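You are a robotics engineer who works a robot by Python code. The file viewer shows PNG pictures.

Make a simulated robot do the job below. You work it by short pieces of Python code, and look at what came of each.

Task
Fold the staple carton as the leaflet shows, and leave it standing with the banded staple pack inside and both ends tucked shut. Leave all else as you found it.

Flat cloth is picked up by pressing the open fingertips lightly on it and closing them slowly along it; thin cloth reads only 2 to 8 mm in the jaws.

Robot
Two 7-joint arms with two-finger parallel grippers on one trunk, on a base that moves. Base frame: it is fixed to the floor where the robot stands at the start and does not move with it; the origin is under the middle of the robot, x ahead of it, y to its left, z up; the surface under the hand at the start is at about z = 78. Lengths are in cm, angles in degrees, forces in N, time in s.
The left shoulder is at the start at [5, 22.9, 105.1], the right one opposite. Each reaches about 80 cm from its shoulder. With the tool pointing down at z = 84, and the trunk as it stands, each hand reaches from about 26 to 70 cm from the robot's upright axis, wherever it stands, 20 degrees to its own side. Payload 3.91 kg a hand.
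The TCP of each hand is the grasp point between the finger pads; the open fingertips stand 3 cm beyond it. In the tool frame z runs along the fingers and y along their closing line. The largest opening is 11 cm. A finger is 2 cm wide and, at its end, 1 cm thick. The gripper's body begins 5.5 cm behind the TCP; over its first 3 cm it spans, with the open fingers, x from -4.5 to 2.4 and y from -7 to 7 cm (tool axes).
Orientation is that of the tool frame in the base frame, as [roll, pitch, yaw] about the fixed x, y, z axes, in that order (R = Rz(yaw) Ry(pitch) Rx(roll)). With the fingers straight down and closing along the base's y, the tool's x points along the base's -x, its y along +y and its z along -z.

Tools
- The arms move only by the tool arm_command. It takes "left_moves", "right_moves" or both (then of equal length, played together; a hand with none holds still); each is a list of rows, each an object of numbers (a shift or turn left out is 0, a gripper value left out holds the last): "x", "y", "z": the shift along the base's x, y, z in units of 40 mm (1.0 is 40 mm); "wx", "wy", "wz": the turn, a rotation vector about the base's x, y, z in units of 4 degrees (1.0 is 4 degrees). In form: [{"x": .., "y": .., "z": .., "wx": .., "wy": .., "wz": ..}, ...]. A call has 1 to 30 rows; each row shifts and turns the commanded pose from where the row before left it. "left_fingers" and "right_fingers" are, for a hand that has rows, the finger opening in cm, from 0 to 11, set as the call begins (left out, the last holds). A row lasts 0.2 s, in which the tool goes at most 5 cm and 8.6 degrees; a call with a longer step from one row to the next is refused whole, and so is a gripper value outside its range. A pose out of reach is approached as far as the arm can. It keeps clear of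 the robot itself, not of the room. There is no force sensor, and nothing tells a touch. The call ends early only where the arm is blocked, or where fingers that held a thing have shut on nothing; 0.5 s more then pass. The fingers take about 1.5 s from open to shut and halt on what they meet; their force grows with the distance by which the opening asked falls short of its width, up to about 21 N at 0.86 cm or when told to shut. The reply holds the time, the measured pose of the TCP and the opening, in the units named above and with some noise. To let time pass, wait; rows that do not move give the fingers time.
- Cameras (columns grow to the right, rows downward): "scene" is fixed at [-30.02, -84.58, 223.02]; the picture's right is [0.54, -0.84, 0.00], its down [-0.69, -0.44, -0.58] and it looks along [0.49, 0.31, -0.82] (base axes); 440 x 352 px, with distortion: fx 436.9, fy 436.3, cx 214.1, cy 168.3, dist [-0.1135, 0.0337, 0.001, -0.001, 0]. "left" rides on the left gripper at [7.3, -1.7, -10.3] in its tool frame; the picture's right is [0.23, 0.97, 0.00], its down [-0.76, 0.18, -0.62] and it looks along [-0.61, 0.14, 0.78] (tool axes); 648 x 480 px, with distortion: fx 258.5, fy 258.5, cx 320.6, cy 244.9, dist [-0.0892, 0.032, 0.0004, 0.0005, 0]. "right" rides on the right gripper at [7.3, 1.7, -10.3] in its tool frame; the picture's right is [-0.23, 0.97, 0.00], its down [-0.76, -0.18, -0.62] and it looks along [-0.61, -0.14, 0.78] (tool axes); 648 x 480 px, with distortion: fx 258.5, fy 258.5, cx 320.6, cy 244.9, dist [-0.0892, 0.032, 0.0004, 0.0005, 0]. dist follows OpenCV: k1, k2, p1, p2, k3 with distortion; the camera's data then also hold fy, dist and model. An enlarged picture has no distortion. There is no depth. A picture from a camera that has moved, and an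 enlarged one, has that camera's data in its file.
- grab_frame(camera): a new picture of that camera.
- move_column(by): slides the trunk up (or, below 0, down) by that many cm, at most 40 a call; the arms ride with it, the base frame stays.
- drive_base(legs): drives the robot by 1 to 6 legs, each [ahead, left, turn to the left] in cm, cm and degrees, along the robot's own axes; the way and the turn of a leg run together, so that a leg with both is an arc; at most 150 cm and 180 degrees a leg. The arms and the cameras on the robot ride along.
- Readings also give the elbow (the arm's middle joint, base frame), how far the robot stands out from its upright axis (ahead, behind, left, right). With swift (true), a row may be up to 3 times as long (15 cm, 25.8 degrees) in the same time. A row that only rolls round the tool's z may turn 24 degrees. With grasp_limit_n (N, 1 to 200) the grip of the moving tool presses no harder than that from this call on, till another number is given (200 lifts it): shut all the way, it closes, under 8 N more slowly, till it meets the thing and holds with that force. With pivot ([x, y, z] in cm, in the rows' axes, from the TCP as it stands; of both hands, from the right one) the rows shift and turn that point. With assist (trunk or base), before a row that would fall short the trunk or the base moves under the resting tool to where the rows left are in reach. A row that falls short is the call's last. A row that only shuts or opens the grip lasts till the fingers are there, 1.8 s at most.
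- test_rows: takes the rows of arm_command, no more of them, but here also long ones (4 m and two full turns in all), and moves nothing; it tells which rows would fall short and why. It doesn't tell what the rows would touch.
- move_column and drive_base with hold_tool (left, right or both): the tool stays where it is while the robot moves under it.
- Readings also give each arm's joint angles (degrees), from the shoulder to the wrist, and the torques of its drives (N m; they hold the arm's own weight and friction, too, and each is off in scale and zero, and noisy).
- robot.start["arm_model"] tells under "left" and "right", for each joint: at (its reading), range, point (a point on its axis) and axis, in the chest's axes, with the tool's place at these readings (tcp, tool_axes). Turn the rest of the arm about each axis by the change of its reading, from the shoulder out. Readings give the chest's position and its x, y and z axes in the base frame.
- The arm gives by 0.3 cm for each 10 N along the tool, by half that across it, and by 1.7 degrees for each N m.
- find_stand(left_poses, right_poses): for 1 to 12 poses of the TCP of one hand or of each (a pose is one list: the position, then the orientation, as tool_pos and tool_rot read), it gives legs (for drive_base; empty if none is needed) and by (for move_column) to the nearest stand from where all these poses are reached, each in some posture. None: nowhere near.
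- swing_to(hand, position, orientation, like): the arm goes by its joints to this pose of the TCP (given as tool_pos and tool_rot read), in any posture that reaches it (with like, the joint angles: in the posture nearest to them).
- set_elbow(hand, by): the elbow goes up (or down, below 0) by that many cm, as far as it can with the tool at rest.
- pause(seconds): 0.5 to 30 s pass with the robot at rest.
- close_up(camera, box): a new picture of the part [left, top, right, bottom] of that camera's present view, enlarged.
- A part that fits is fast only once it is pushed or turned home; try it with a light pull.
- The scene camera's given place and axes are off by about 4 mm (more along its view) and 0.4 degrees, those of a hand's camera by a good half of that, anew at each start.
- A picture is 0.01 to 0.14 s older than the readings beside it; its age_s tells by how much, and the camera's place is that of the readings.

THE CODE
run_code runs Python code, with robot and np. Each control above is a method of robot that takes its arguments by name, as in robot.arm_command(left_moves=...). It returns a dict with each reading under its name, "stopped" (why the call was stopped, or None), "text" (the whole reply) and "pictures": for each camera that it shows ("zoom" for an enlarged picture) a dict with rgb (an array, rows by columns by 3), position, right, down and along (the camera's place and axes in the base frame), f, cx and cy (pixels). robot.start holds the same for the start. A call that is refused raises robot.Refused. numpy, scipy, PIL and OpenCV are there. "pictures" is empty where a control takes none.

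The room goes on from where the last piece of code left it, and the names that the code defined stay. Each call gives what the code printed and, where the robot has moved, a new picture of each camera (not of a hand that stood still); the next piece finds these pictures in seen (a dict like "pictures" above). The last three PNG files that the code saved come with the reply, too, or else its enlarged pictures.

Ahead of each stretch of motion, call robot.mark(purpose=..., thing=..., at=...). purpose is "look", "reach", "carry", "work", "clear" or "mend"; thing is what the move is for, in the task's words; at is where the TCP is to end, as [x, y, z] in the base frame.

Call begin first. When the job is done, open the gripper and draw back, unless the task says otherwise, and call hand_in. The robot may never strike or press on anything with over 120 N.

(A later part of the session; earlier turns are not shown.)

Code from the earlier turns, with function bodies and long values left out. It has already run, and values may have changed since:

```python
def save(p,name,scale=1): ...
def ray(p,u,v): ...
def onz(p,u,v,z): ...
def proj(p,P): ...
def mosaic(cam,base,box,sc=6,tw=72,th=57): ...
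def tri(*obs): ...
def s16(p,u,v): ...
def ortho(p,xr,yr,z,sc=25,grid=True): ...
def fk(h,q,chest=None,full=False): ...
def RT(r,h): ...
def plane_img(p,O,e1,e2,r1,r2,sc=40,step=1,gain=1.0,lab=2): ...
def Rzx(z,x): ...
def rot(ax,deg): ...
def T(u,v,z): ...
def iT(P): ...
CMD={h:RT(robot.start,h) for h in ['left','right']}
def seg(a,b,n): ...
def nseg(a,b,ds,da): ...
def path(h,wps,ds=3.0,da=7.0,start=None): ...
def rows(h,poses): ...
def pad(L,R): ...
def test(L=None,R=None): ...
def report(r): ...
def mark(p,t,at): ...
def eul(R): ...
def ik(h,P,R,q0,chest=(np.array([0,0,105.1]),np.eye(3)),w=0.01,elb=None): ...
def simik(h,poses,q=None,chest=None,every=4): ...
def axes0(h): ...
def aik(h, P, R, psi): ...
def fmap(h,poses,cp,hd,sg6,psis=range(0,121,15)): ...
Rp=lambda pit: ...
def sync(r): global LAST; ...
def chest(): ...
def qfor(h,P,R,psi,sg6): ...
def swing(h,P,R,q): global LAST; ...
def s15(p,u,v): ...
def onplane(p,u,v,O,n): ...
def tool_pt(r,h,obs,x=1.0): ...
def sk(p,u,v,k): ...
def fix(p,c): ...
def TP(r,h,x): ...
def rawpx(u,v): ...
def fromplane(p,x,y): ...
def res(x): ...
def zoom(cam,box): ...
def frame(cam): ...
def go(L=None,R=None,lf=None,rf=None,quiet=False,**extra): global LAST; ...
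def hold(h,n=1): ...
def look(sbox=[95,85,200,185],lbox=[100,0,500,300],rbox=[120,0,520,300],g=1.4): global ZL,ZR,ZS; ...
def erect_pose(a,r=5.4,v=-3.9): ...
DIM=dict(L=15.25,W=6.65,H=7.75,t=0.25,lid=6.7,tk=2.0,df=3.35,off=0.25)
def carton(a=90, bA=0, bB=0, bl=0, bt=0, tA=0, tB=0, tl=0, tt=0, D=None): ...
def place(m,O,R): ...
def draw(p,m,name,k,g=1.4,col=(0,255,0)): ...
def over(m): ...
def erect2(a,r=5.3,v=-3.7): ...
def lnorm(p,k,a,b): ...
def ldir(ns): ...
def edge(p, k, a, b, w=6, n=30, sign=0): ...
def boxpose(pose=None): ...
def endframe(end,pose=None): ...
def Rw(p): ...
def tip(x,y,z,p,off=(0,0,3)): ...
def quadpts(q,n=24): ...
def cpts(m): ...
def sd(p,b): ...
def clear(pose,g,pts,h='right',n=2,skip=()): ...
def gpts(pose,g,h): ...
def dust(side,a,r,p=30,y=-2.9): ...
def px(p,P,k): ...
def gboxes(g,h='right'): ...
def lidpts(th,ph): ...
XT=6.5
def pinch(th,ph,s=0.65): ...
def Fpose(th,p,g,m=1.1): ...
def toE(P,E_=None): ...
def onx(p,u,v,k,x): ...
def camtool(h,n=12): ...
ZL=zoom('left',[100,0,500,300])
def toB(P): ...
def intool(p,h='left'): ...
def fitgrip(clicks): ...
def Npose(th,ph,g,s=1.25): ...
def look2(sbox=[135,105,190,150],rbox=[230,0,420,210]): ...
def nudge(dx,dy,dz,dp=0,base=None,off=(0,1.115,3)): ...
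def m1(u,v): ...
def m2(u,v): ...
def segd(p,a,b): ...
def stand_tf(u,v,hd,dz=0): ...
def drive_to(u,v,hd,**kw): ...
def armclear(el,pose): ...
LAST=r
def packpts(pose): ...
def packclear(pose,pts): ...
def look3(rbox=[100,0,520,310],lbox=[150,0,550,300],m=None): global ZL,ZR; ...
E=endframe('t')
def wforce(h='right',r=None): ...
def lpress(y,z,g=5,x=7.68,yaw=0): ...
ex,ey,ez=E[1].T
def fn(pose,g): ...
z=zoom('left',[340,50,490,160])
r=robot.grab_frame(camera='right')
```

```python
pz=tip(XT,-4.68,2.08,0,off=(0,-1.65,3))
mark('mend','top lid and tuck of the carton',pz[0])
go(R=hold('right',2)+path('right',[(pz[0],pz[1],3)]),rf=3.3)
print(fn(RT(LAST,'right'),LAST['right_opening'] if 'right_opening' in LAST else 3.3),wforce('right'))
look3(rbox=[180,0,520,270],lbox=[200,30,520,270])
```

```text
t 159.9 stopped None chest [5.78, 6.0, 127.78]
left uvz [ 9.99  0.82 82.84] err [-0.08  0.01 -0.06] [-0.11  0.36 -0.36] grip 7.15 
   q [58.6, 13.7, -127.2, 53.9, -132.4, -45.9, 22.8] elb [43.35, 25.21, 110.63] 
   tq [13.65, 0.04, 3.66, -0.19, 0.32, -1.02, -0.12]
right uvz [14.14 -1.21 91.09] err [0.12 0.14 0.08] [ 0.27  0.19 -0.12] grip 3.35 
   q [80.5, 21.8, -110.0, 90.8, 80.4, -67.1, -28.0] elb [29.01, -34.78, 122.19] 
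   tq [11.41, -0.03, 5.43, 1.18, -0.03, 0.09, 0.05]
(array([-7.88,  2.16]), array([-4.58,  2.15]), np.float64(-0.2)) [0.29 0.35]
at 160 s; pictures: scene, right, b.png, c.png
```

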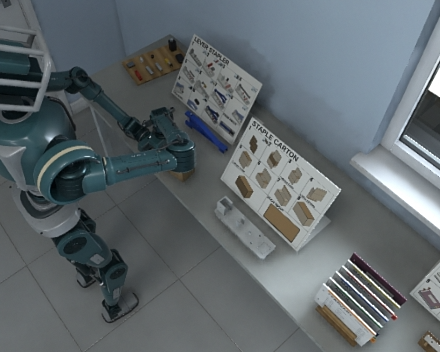

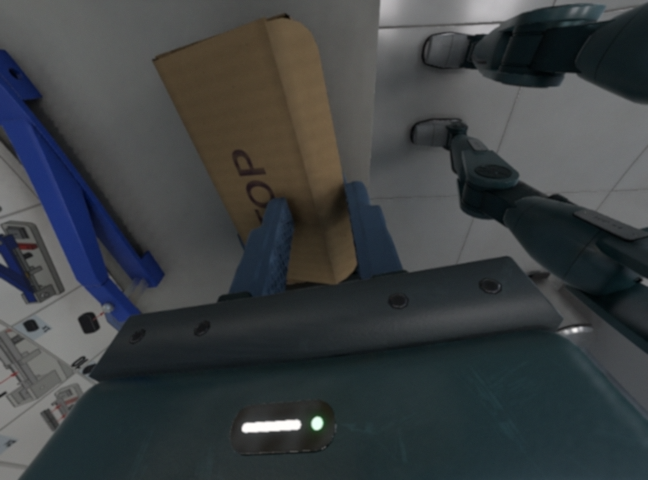

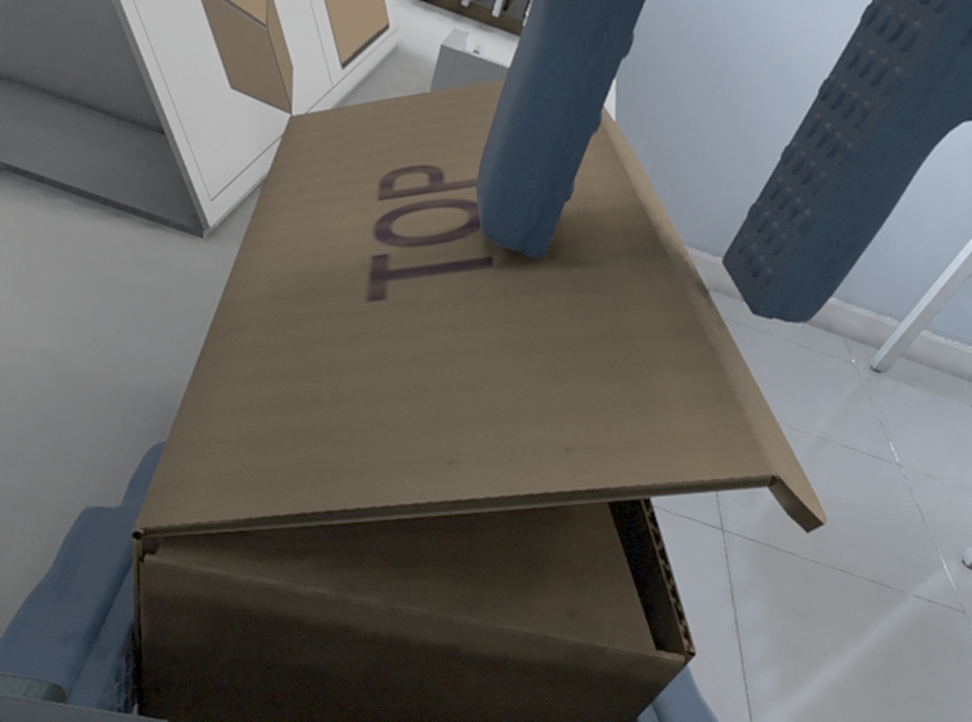

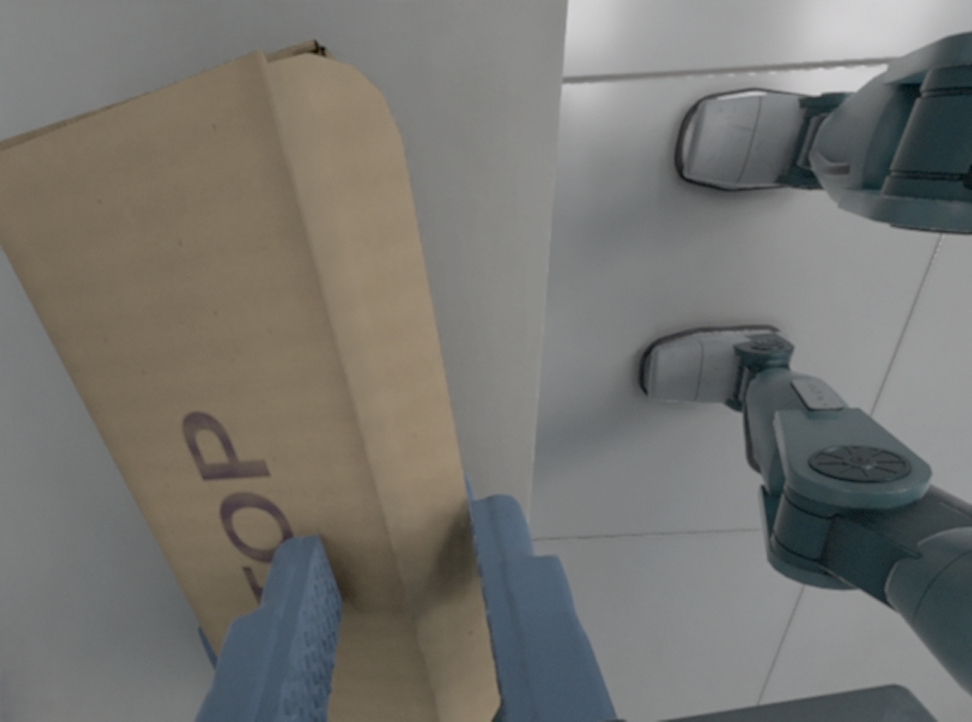

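```python
print('crease',onx(ZL,772,481,1.5,0).round(2),'N',onx(ZL,753,314,1.5,5.5).round(2),'F',onx(ZL,541,259,1.5,5.5).round(2))
p1=tip(XT,-7.2,2.1,1.5,off=(0,1.115,3))
mark('work','top tuck of the carton',Npose(70,104,2.23)[0])
go(R=path('right',[(p1[0],p1[1],3)])+[p1]*3,rf=2.2)
print(fn(RT(LAST,'right'),2.25),wforce('right'))
look3(rbox=[180,0,520,270],lbox=[200,30,520,270])
```

```text
crease [-0.   -6.15  2.53] N [ 5.5  -8.09  2.01] F [ 5.5  -4.53  1.97]
t 161.1 stopped None chest [5.78, 5.99, 127.78]
left uvz [ 9.99  0.82 82.84] err [-0.08  0.01 -0.06] [-0.01  0.33 -0.27] grip 7.15 
   q [58.6, 13.8, -127.2, 53.9, -132.4, -45.9, 22.8] elb [43.35, 25.21, 110.63] 
   tq [13.56, 0.0, 3.98, 0.02, 0.34, -0.92, -0.1]
right uvz [14.25 -1.09 91.19] err [0.04 0.02 0.13] [ 0.07  0.21 -0.02] grip 2.26 
   q [80.7, 22.1, -110.2, 91.6, 78.7, -66.4, -26.8] elb [29.25, -35.27, 122.33] 
   tq [12.18, -0.36, 5.97, 0.69, 0.03, -0.06, -0.02]
(array([-7.18,  2.23]), array([-4.94,  2.28]), np.float64(1.3)) [-0.17 -0.33]
at 161 s; pictures: scene, right, b.png, c.png
```

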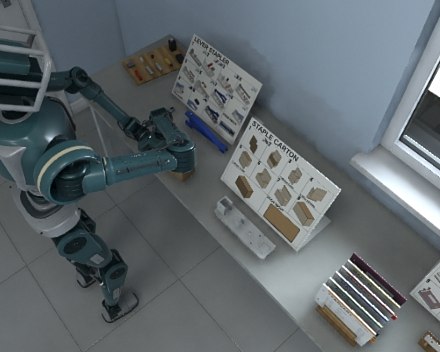

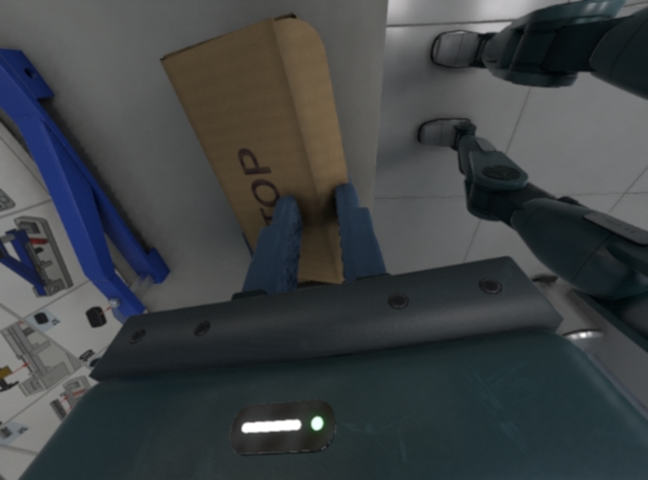

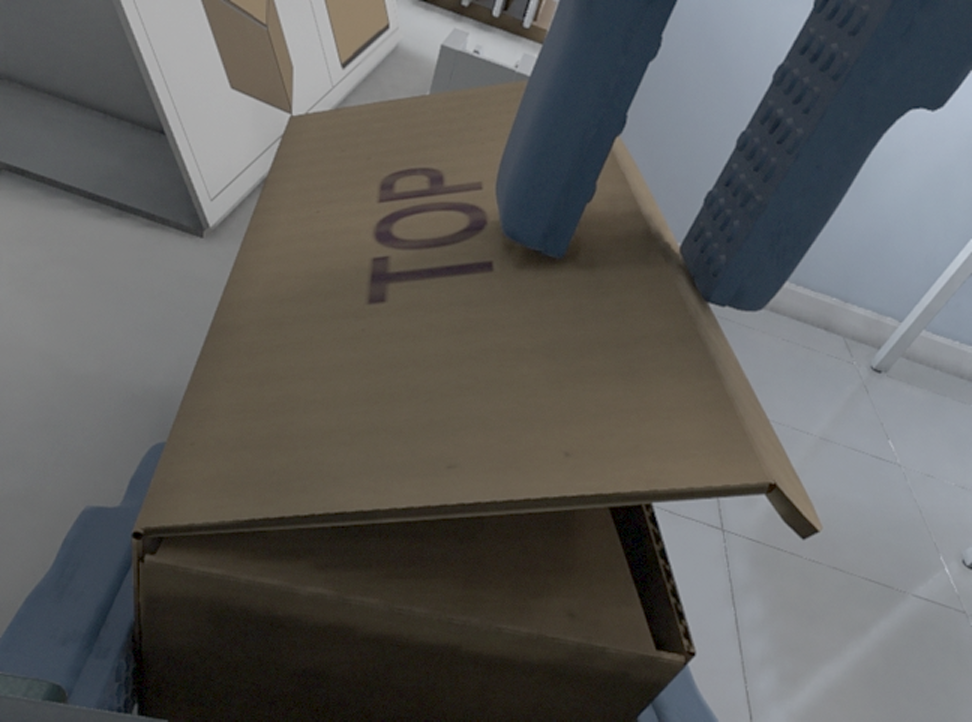

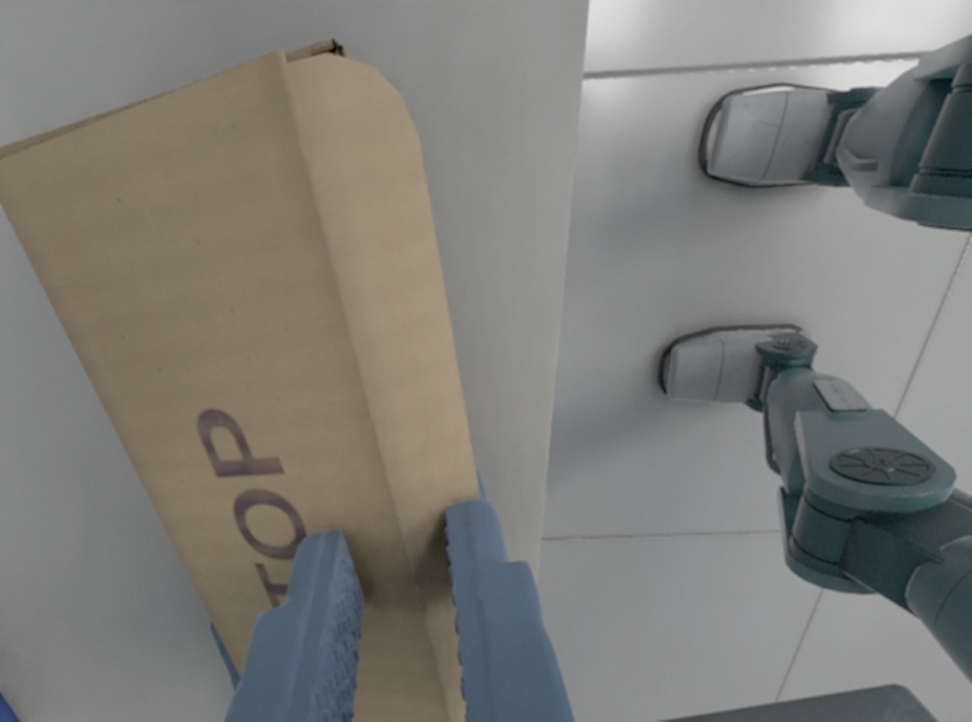

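```python
go(R=[Npose(70,ph,2.23) for ph in (58,68,78,90,98,104)])
print(fn(CMD['right'],2.25),fn(RT(LAST,'right'),2.25),wforce('right'))
look3(rbox=[220,0,440,170],lbox=[300,30,520,260])
```

```text
t 162.7 stopped None chest [5.77, 5.99, 127.78]
left uvz [ 9.96  0.95 82.83] err [ 0.05  0.01 -0.07] [-0.    0.48 -0.05] grip 7.15 
   q [58.6, 13.8, -127.2, 53.7, -132.3, -45.9, 23.0] elb [43.35, 25.21, 110.63] 
   tq [12.83, -0.84, 3.46, 2.37, -0.23, -1.19, -0.22]
right uvz [14.2  -1.22 90.51] err [-0.14  0.12  0.07] [ 0.05  0.05 -0.02] grip 2.33 
   q [79.8, 25.5, -113.7, 102.4, 55.2, -61.2, -9.5] elb [27.98, -36.71, 121.89] 
   tq [12.75, 0.93, 6.91, -0.3, -1.14, 0.32, -0.01]
(array([-6.28,  1.31]), array([-4.13,  1.97]), np.float64(17.2)) (array([-6.43,  1.38]), array([-4.28,  2.04]), np.float64(17.2)) [0.46 4.88]
at 163 s; pictures: scene, right, b.png, c.png
```

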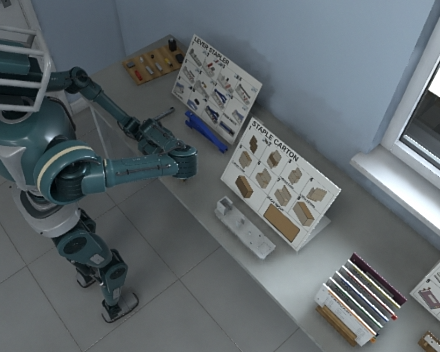

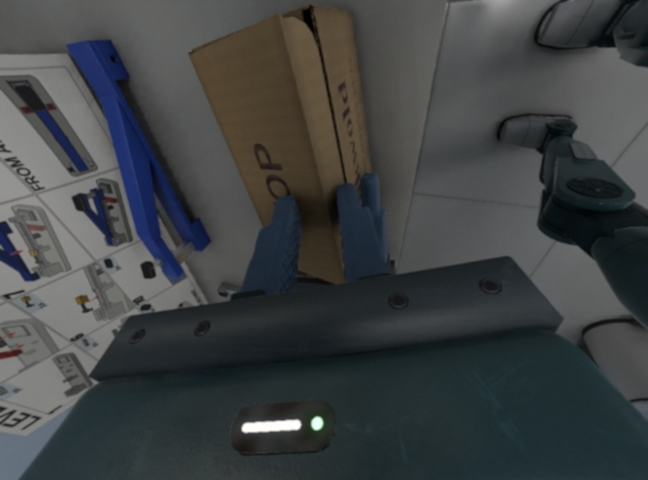

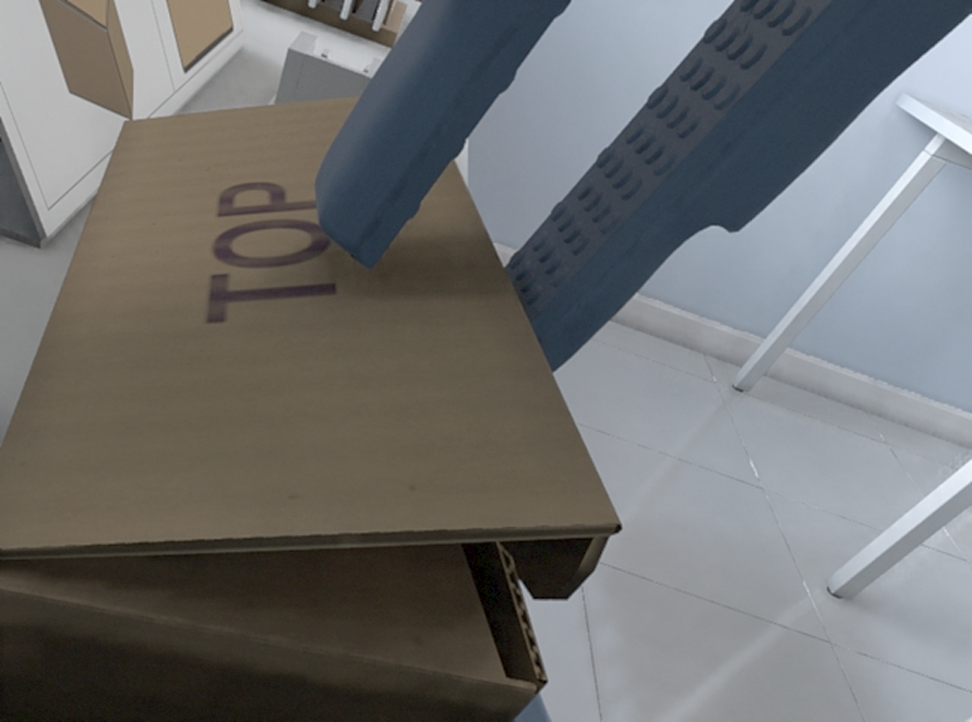

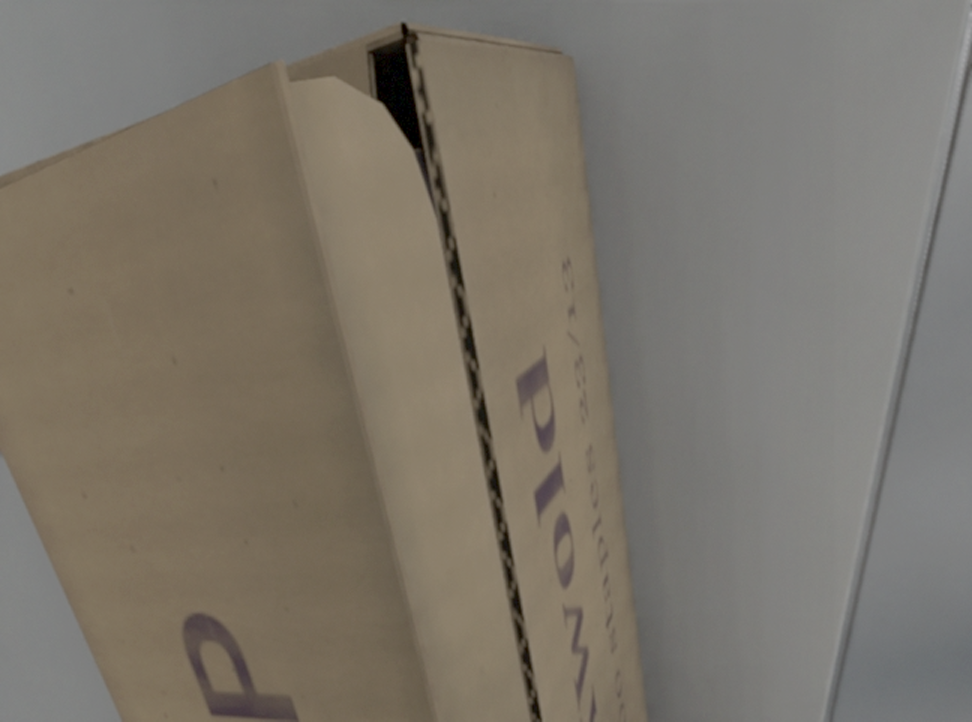

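```python
print('crease',onx(ZL,619,528,1.5,0).round(2),'edge out',onx(ZL,567,598,1.5,1.4).round(2),'edge in',onx(ZL,535,598,1.5,1.4).round(2),'rim',onx(ZL,546,681,1.5,-0.1).round(2),onx(ZL,534,681,1.5,0).round(2))
print(toE(ZR['position']).round(2))
z=zoom('left',[410,160,490,250]);draw(z,{},'a.png',1.5,g=2.0)
```

```text
crease [-0.   -6.08  2.21] edge out [ 1.4  -7.28  0.08] edge in [ 1.4  -6.87 -0.03] rim [-0.1  -6.65 -0.04] [-0.   -6.6  -0.19]
[ 13.75 -10.97  13.78]
at 163 s; pictures: a.png
```

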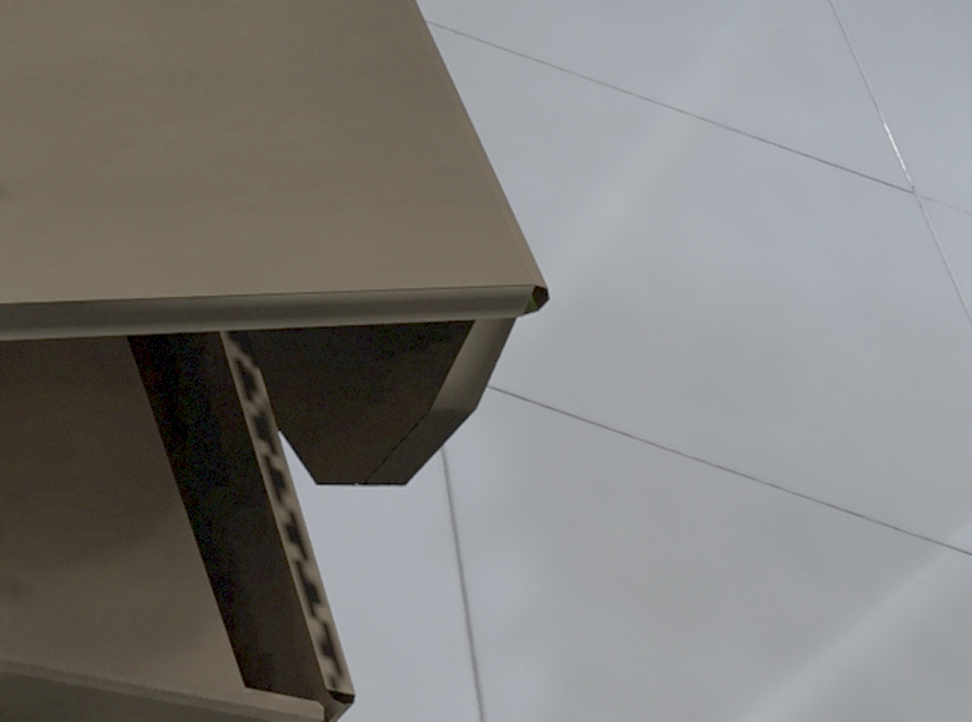

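```python
go(R=[nudge(0,0.2,0.05,0.5),nudge(0,0.38,0.1,1)])
print(fn(CMD['right'],2.25),fn(RT(LAST,'right'),2.25),wforce('right'))
look3(rbox=[220,0,440,170],lbox=[380,130,500,250])
```

```text
t 163.6 stopped None chest [5.76, 6.0, 127.78]
left uvz [ 9.81  1.21 82.78] err [ 0.34  0.08 -0.12] [0.1  0.5  0.05] grip 7.15 
   q [58.5, 13.7, -127.2, 53.5, -132.3, -45.9, 23.1] elb [42.99, 24.83, 110.62] 
   tq [11.84, -2.16, 3.36, 2.27, -0.24, -1.47, -0.24]
right uvz [14.2  -0.83 90.61] err [-0.08  0.04  0.07] [0.47 0.21 0.08] grip 2.35 
   q [79.7, 25.7, -113.6, 102.5, 54.2, -60.8, -9.2] elb [27.69, -36.49, 121.72] 
   tq [12.94, 0.24, 7.01, -0.72, -1.21, 0.35, -0.01]
(array([-5.9 ,  1.41]), array([-3.76,  2.11]), np.float64(18.2)) (array([-6.  ,  1.48]), array([-3.86,  2.17]), np.float64(18.0)) [0.54 5.23]
at 164 s; pictures: scene, b.png, c.png
```

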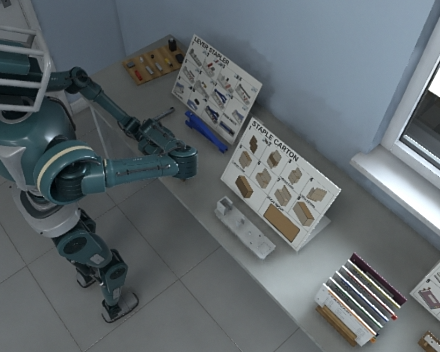

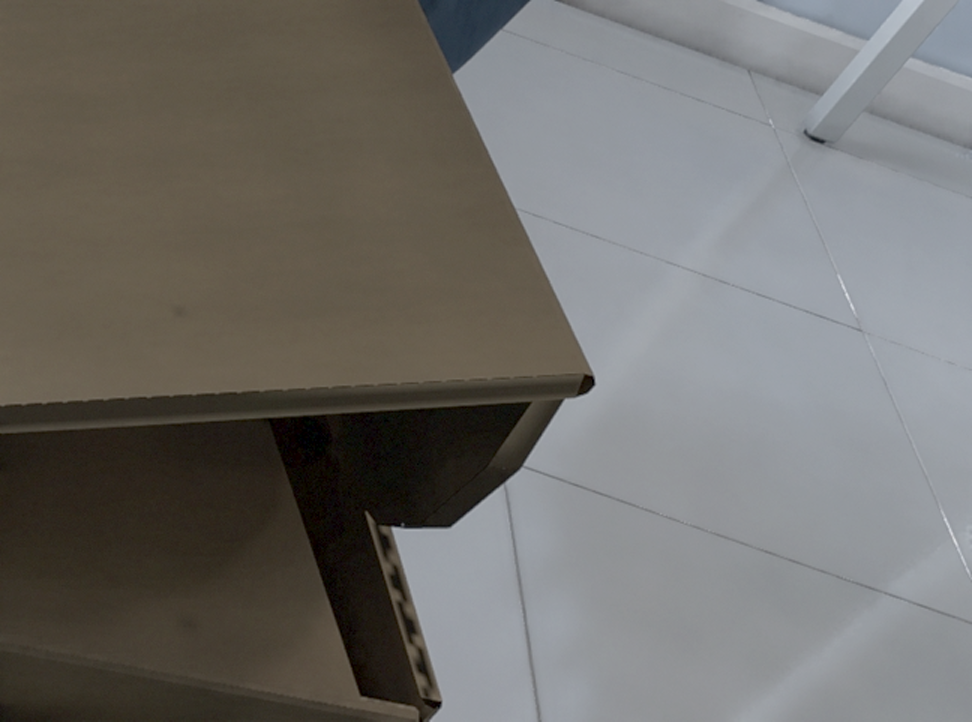

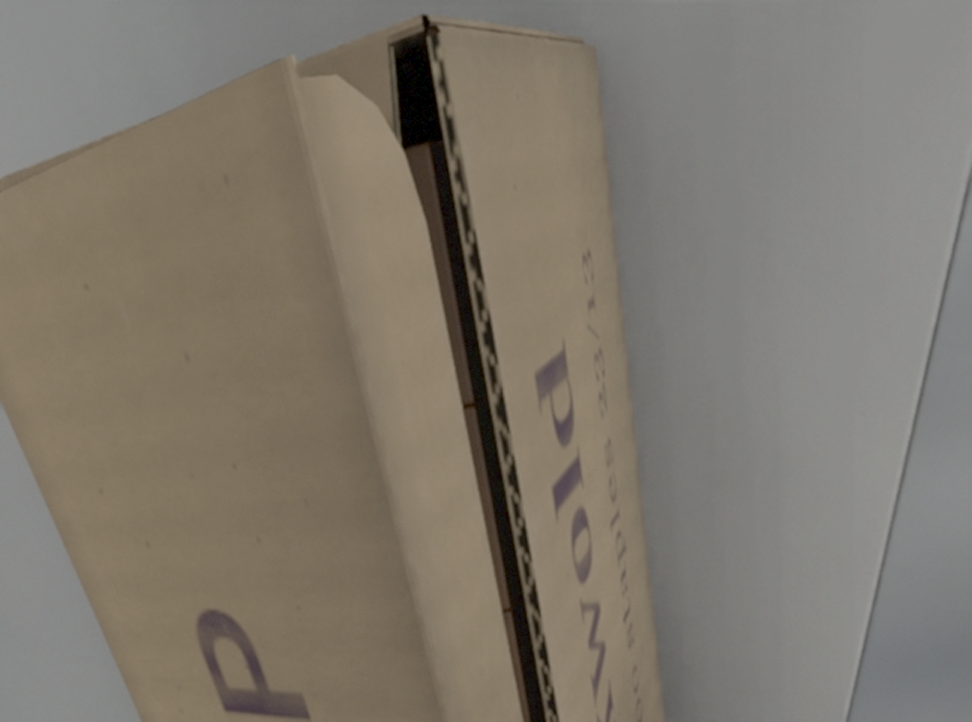

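```python
W_=[nudge(0,-0.06,-0.3,1.5),nudge(0,-0.13,-0.6,3),nudge(0,-0.23,-0.9,4)]
mark('work','top tuck of the carton',W_[-1][0])
go(R=W_)
print(fn(CMD['right'],2.25),fn(RT(LAST,'right'),2.25),wforce('right'))
look3(rbox=[220,0,440,170],lbox=[300,60,520,280])
```

```text
t 164.7 stopped None chest [5.78, 6.0, 127.78]
left uvz [ 9.81  1.2  82.78] err [ 0.33  0.08 -0.12] [-0.01  0.42  0.04] grip 7.15 
   q [58.5, 13.7, -127.1, 53.6, -132.3, -45.9, 22.9] elb [42.76, 25.34, 110.66] 
   tq [12.38, -1.67, 3.43, 2.34, -0.27, -1.37, -0.22]
right uvz [14.19 -1.25 89.66] err [-0.04  0.12  0.02] [0.07 0.25 0.18] grip 2.33 
   q [78.0, 26.0, -114.7, 104.4, 46.1, -61.0, -4.2] elb [27.8, -37.0, 120.97] 
   tq [12.04, 0.38, 6.79, 0.29, -1.06, 0.15, 0.06]
(array([-6.13,  0.51]), array([-4.05,  1.36]), np.float64(22.2)) (array([-6.19,  0.53]), array([-4.11,  1.37]), np.float64(22.0)) [0.29 4.03]
at 165 s; pictures: scene, right, b.png, c.png
```

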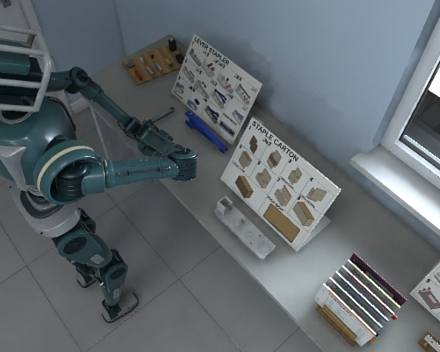

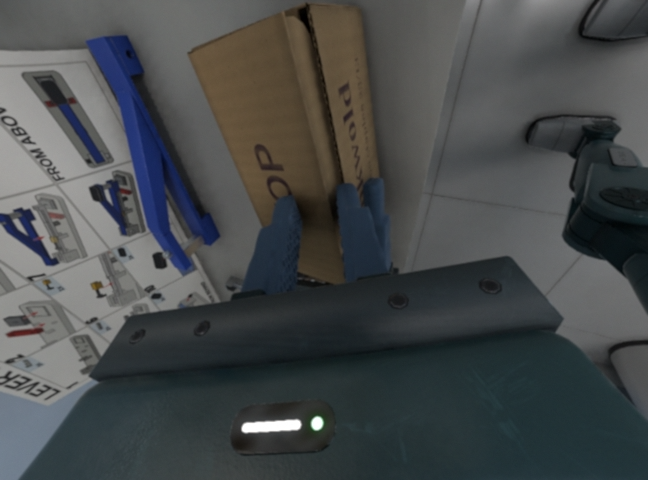

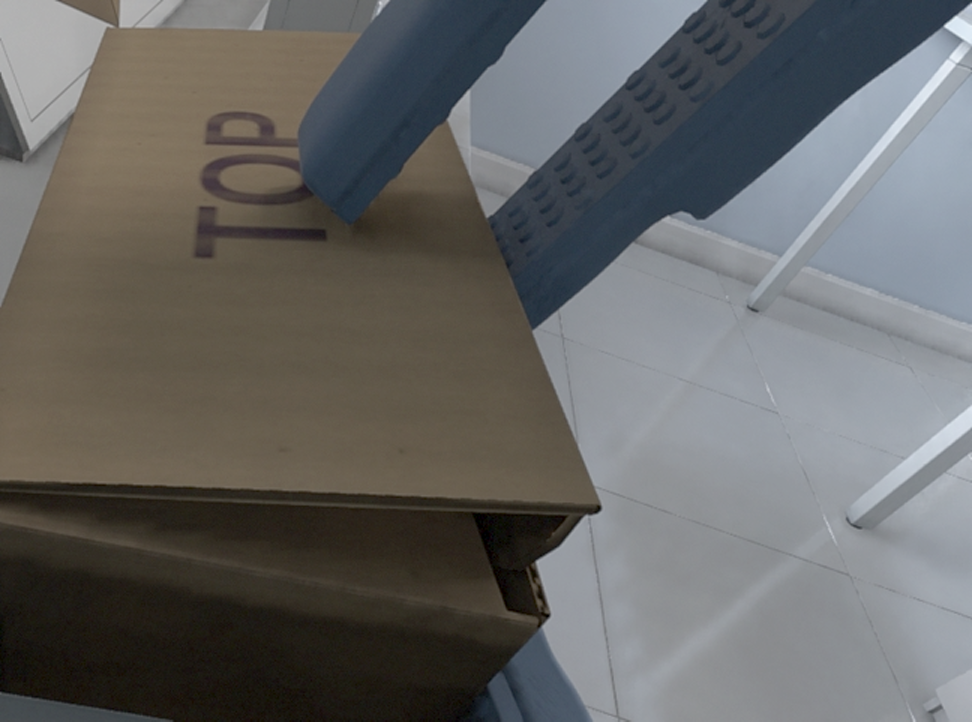

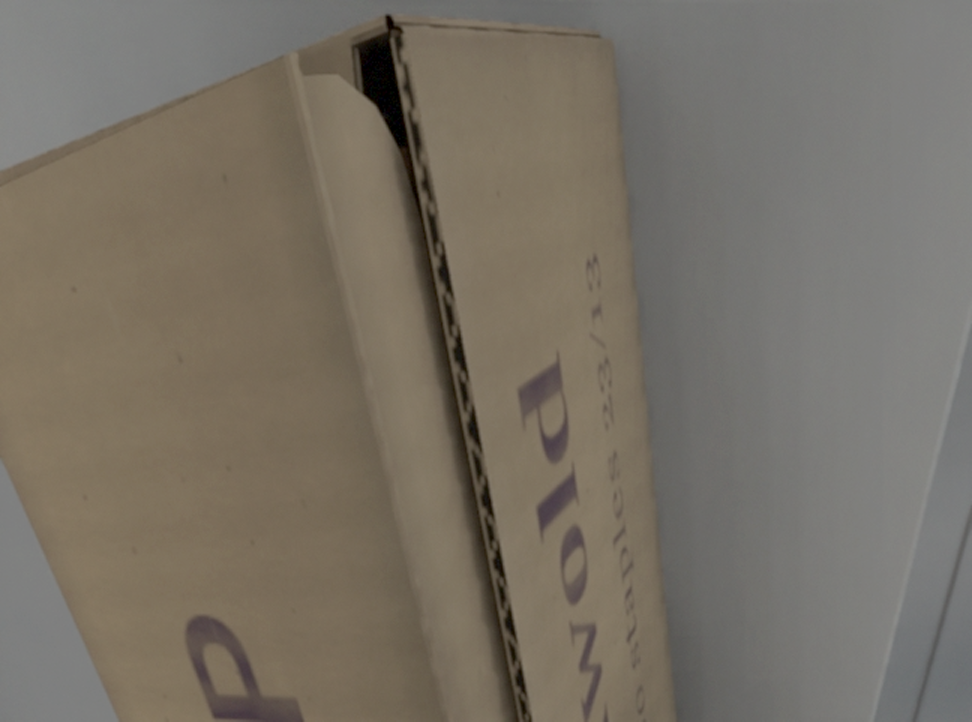

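```python
for a in (-1,1):
    for b in (-1,1):
        print([toE(TP(LAST,'left',[a,b*3.6,zz])).round(2) for zz in (3,0,-3)])
W_=[nudge(0,-0.15,-0.22,0),nudge(0,-0.6,-0.30,-1.5),nudge(0,-1.1,-0.40,-2.5),nudge(0,-1.3,-0.65,-3),nudge(0,-1.3,-0.85,-4)]
for w in W_: print(fn(w,2.25))
```

```text
[array([ 5.2 ,  0.54, -4.76]), array([ 2.27,  0.54, -4.12]), array([-0.66,  0.53, -3.48])]
[array([ 5.22, -6.66, -4.74]), array([ 2.29, -6.66, -4.1 ]), array([-0.65, -6.67, -3.46])]
[array([ 5.63,  0.55, -2.81]), array([ 2.7 ,  0.54, -2.17]), array([-0.23,  0.54, -1.52])]
[array([ 5.64, -6.65, -2.78]), array([ 2.71, -6.66, -2.14]), array([-0.22, -6.66, -1.5 ])]
(array([-6.28,  0.29]), array([-4.2 ,  1.14]), np.float64(22.2))
(array([-6.73,  0.21]), array([-4.63,  1.  ]), np.float64(20.7))
(array([-7.23,  0.11]), array([-5.11,  0.87]), np.float64(19.7))
(array([-7.43, -0.14]), array([-5.31,  0.6 ]), np.float64(19.2))
(array([-7.43, -0.34]), array([-5.29,  0.36]), np.float64(18.2))
at 165 s; pictures: none, as the robot has not moved
```

```python
mark('work','top lid of the carton',W_[-1][0])
go(R=W_)
print(fn(CMD['right'],2.25),fn(RT(LAST,'right'),2.25),wforce('right'))
look3(rbox=[220,0,440,170],lbox=[220,60,520,290])
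```

```text
t 166.2 stopped None chest [5.76, 6.13, 127.56]
left uvz [ 9.93  1.   82.95] err [0.11 0.02 0.05] [-0.12  0.22 -0.18] grip 7.15 
   q [58.6, 13.8, -127.1, 54.0, -132.4, -45.8, 22.6] elb [43.22, 25.16, 110.49] 
   tq [12.75, -0.79, 3.96, 1.37, 0.21, -0.84, -0.13]
right uvz [14.35 -1.91 89.18] err [0.36 0.04 0.39] [ 0.28 -0.68  0.08] grip 2.36 
   q [78.4, 25.8, -115.3, 103.8, 50.0, -60.1, -5.7] elb [27.71, -36.29, 121.26] 
   tq [7.31, -0.1, 3.2, 1.92, 0.64, 0.08, 0.02]
(array([-7.43, -0.34]), array([-5.29,  0.36]), np.float64(18.2)) (array([-7.04,  0.04]), array([-4.91,  0.77]), np.float64(18.9)) [ 0.68 -4.61]
at 166 s; pictures: scene, right, b.png, c.png
```

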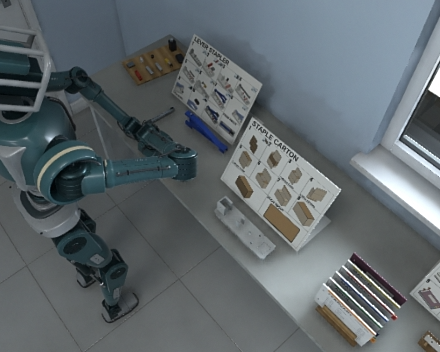

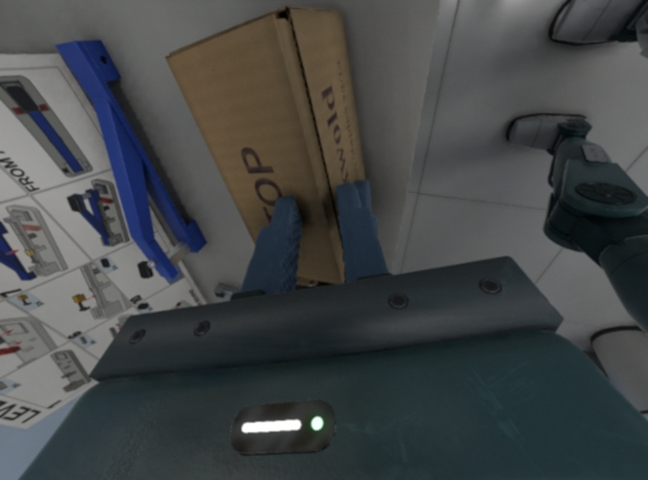

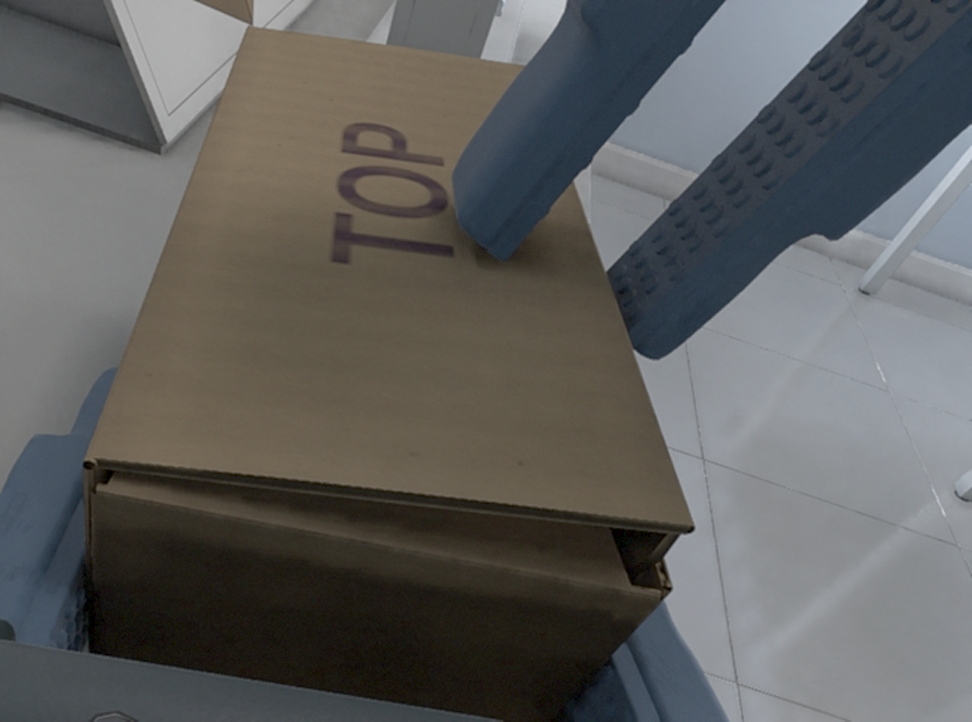

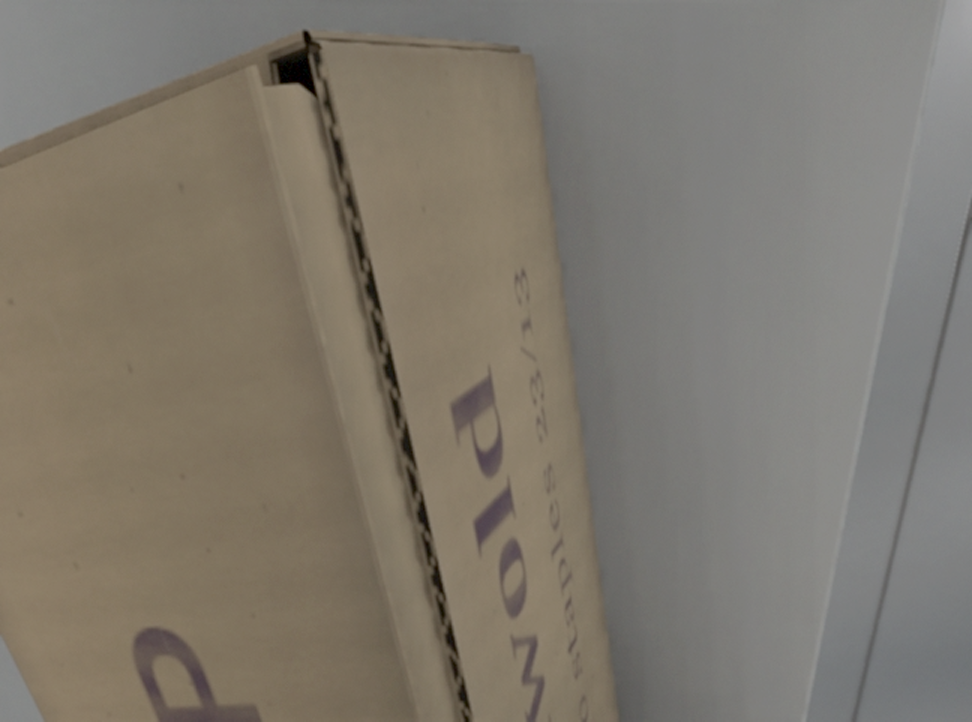

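```python
print('hinge',onx(ZL,90,464,1.5,0).round(2),'crease',onx(ZL,692,529,1.5,0).round(2),'rim',onx(ZL,669,593,1.5,-0.1).round(2),'F',onx(ZL,505,262,1.5,5.5).round(2),'Nback',onx(ZL,658,359,1.5,5.5).round(2))
look3(rbox=[260,0,350,68],lbox=[390,190,460,260])
ZA=zoom('right',[270,110,400,240]);draw(ZA,{},'a.png',1.5,g=1.9)
```

```text
hinge [-0.    0.25  0.09] crease [-0.   -6.55  0.91] rim [-0.1  -6.85 -0.1 ] F [ 5.5  -4.91  0.8 ] Nback [ 5.5  -8.18 -0.19]
at 166 s; pictures: b.png, c.png, a.png
```

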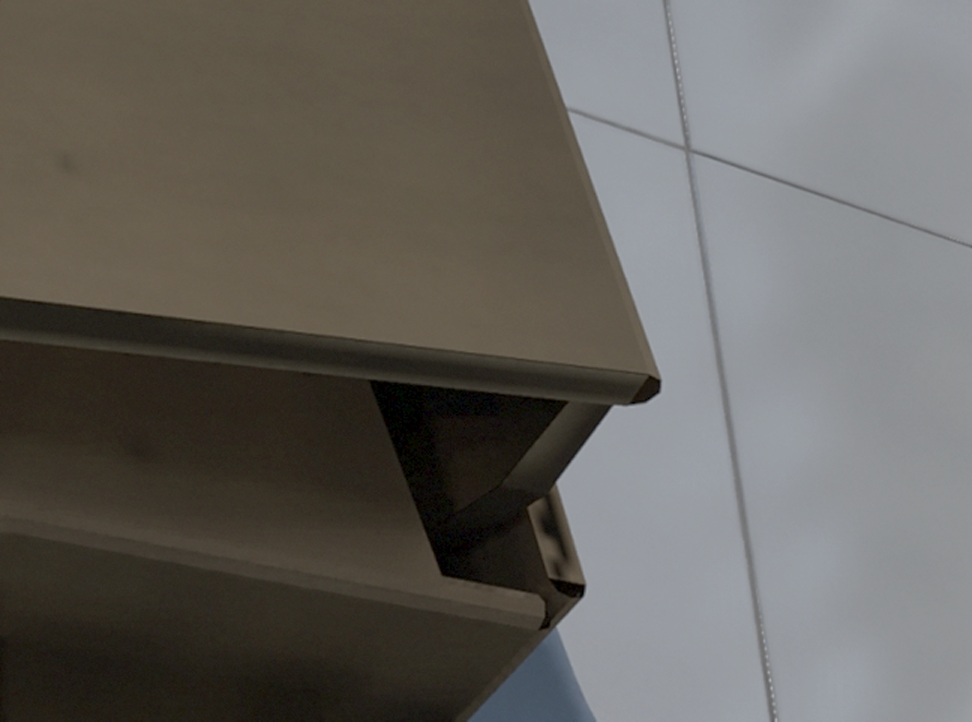

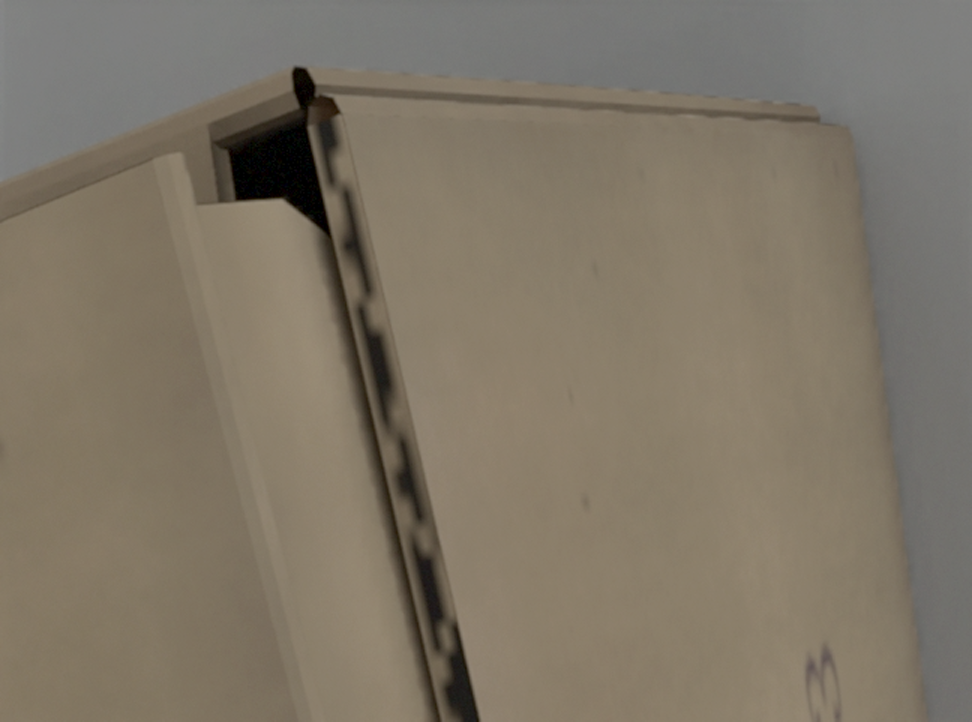

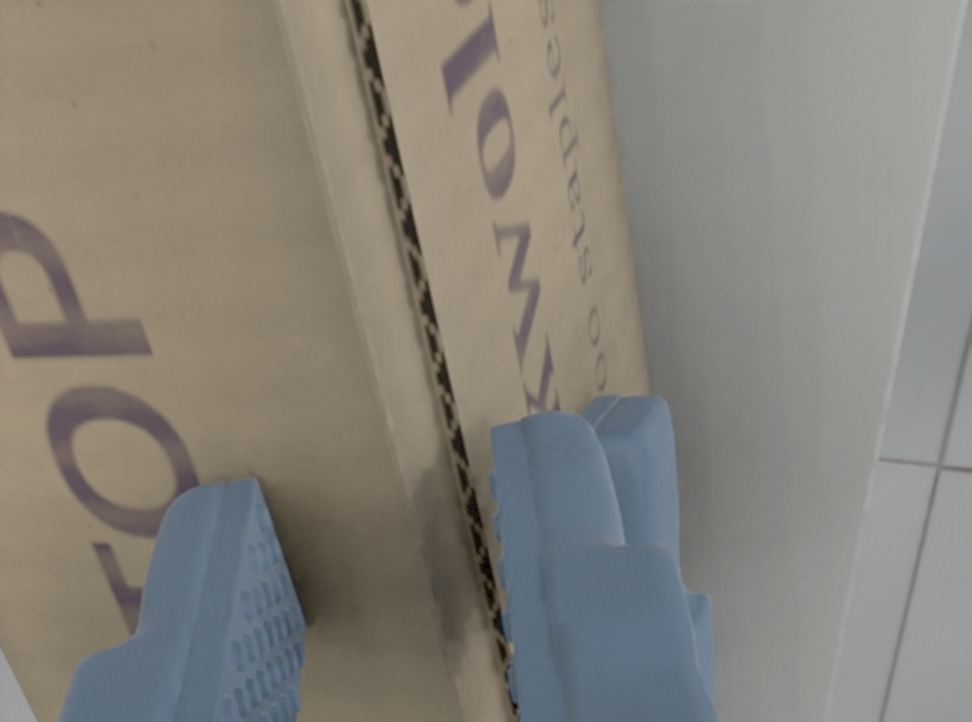

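```python
for x in (0.2,0.3,0.4): print('L corner out',onx(ZL,548,494,1.5,x).round(2),'in',onx(ZL,502,483,1.5,x).round(2))
for x in (0.5,0.6,0.7): print('L corner2 in',onx(ZL,453,514,1.5,x).round(2))
print('L top out',onx(ZL,610,407,1.5,0.12).round(2),'crease',onx(ZL,659,384,1.5,0).round(2),'rim in/out',onx(ZL,548,578,1.5,0).round(2),onx(ZL,584,585,1.5,0).round(2))
Lc=DIM['L']
print('R rim in/out',onx(ZR,307,112,1.5,Lc-.2).round(2),onx(ZR,341,113,1.5,Lc-.2).round(2),'bottom',onx(ZR,848,127,1.5,Lc-.2).round(2))
for dx in (0,-0.1,-0.2,-0.3):
    print(dx,'R rim in',onx(ZR,307,112,1.5,Lc+dx).round(2),'crease',onx(ZR,182,153,1.5,Lc+dx).round(2),'top',onx(ZR,197,205,1.5,Lc+dx-.12).round(2),'corner',onx(ZR,283,198,1.5,Lc+dx-.3).round(2))
# force estimate from torque change
def Jv(h,r):
    q=r[h+'_joint angles'];ch=(np.array(r['chest position']),np.array(r['chest axes']).T)
    P0,R0=fk(h,q,ch)[:2];p0=P0+R0@np.array([0,-1.1,3]);J=[]
    for i in range(7):
        q2=list(q);q2[i]+=0.2;P1,R1=fk(h,q2,ch)[:2];J.append((P1+R1@np.array([0,-1.1,3])-p0)/np.radians(.2)/100)
    return np.array(J)
J=Jv('right',LAST);d=np.array(LAST['right_joint torques'])-np.array([12.04, 0.38, 6.79, 0.29, -1.06, 0.15, 0.06])
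w=np.array([1,1,1,1,4,4,4.]);f=-np.linalg.lstsq(J*w[:,None],d*w,rcond=None)[0];print('dF on hand (E)',(E[1].T@f).round(1))
```

```text
L corner out [ 0.2  -6.7   0.13] in [ 0.2  -6.5   0.14]
L corner out [ 0.3  -6.78  0.04] in [ 0.3  -6.59  0.05]
L corner out [ 0.4  -6.86 -0.06] in [ 0.4  -6.67 -0.05]
L corner2 in [ 0.5  -6.67 -0.36]
L corner2 in [ 0.6  -6.75 -0.46]
L corner2 in [ 0.7  -6.83 -0.55]
L top out [ 0.12 -6.58  0.68] crease [-0.   -6.57  0.92] rim in/out [-0.   -6.78 -0.1 ] [-0.   -6.93 -0.1 ]
R rim in/out [15.05 -7.68  2.2 ] [15.05 -7.68  1.92] bottom [15.05 -7.69 -4.61]
0 R rim in [15.25 -6.94  0.5 ] crease [15.25 -6.47  0.68] top [15.13 -6.33  0.37] corner [14.95 -7.19  1.46]
-0.1 R rim in [15.15 -7.31  1.35] crease [15.15 -6.87  1.51] top [15.03 -6.78  1.3 ] corner [14.85 -7.63  2.45]
-0.2 R rim in [15.05 -7.68  2.2 ] crease [15.05 -7.27  2.35] top [14.93 -7.23  2.24] corner [14.75 -8.08  3.44]
-0.3 R rim in [14.95 -8.04  3.04] crease [14.95 -7.67  3.18] top [14.83 -7.68  3.18] corner [14.65 -8.52  4.44]
dF on hand (E) [0.4 6.8 5.8]
at 166 s; pictures: none, as the robot has not moved
```

```python
def pe(p,X,k=1.5): return ((proj(p,np.atleast_2d(E[0]+E[1]@np.array(X,float)))[0]+.5)*k-.5)
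def onz(p,u,v,k,z): return toE(onplane(*sk(p,u,v,k),E[0]+z*E[1][:,2],E[1][:,2]))
print('rim in',onz(ZR,307,112,1.5,-0.1).round(2),onz(ZR,330,235,1.5,-0.1).round(2),onz(ZR,445,720,1.5,-0.1).round(2),'rim out',onz(ZR,341,113,1.5,-0.1).round(2),'bottom',onz(ZR,848,127,1.5,-7.75).round(2))
print('crease',onz(ZR,182,153,1.5,0.85).round(2),onz(ZR,315,720,1.5,0.85).round(2),'top',onz(ZR,197,205,1.5,0.8).round(2))
for z in (0.2,0,-0.2,-0.4): print('corner',onz(ZR,283,198,1.5,z).round(2))
```

```text
rim in [15.32 -6.68 -0.1 ] [14.95 -6.66 -0.1 ] [13.28 -6.67 -0.1 ] rim out [15.28 -6.83 -0.1 ] bottom [15.27 -6.88 -7.75]
crease [15.23 -6.55  0.85] [13.44 -6.49  0.85] top [15.08 -6.54  0.8 ]
corner [15.08 -6.63  0.2 ]
corner [15.1  -6.54 -0.  ]
corner [15.12 -6.45 -0.2 ]
corner [15.14 -6.36 -0.4 ]
at 166 s; pictures: none, as the robot has not moved
```

```python
W_=[nudge(0,-0.05,-0.25),nudge(0,-0.08,-0.5),nudge(0,-0.08,-0.72)]
mark('work','top lid of the carton',W_[-1][0])
go(R=W_)
print(fn(CMD['right'],2.25),fn(RT(LAST,'right'),2.25),wforce('right'))
look3(rbox=[220,0,440,170],lbox=[220,60,520,290])
```

```text
t 167.0 stopped None chest [5.73, 6.14, 127.55]
left uvz [ 9.93  1.   82.95] err [0.11 0.02 0.05] [-0.02  0.21  0.12] grip 7.15 
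   q [58.6, 13.8, -127.1, 54.0, -132.4, -45.8, 22.7] elb [43.22, 25.16, 110.49] 
   tq [13.43, -1.28, 3.34, 1.0, 0.07, -1.3, 0.1]
right uvz [14.35 -2.06 88.51] err [0.3  0.07 0.44] [ 0.27 -0.78  0.08] grip 2.35 
   q [77.6, 25.6, -115.6, 103.1, 49.1, -59.7, -5.5] elb [27.81, -36.72, 121.05] 
   tq [6.68, -0.17, 2.71, 1.47, 0.52, 0.02, 0.08]
(array([-7.51, -1.06]), array([-5.37, -0.36]), np.float64(18.2)) (array([-7.18, -0.63]), array([-5.05,  0.1 ]), np.float64(19.0)) [ 0.34 -4.04]
at 167 s; pictures: scene, right, b.png, c.png
```

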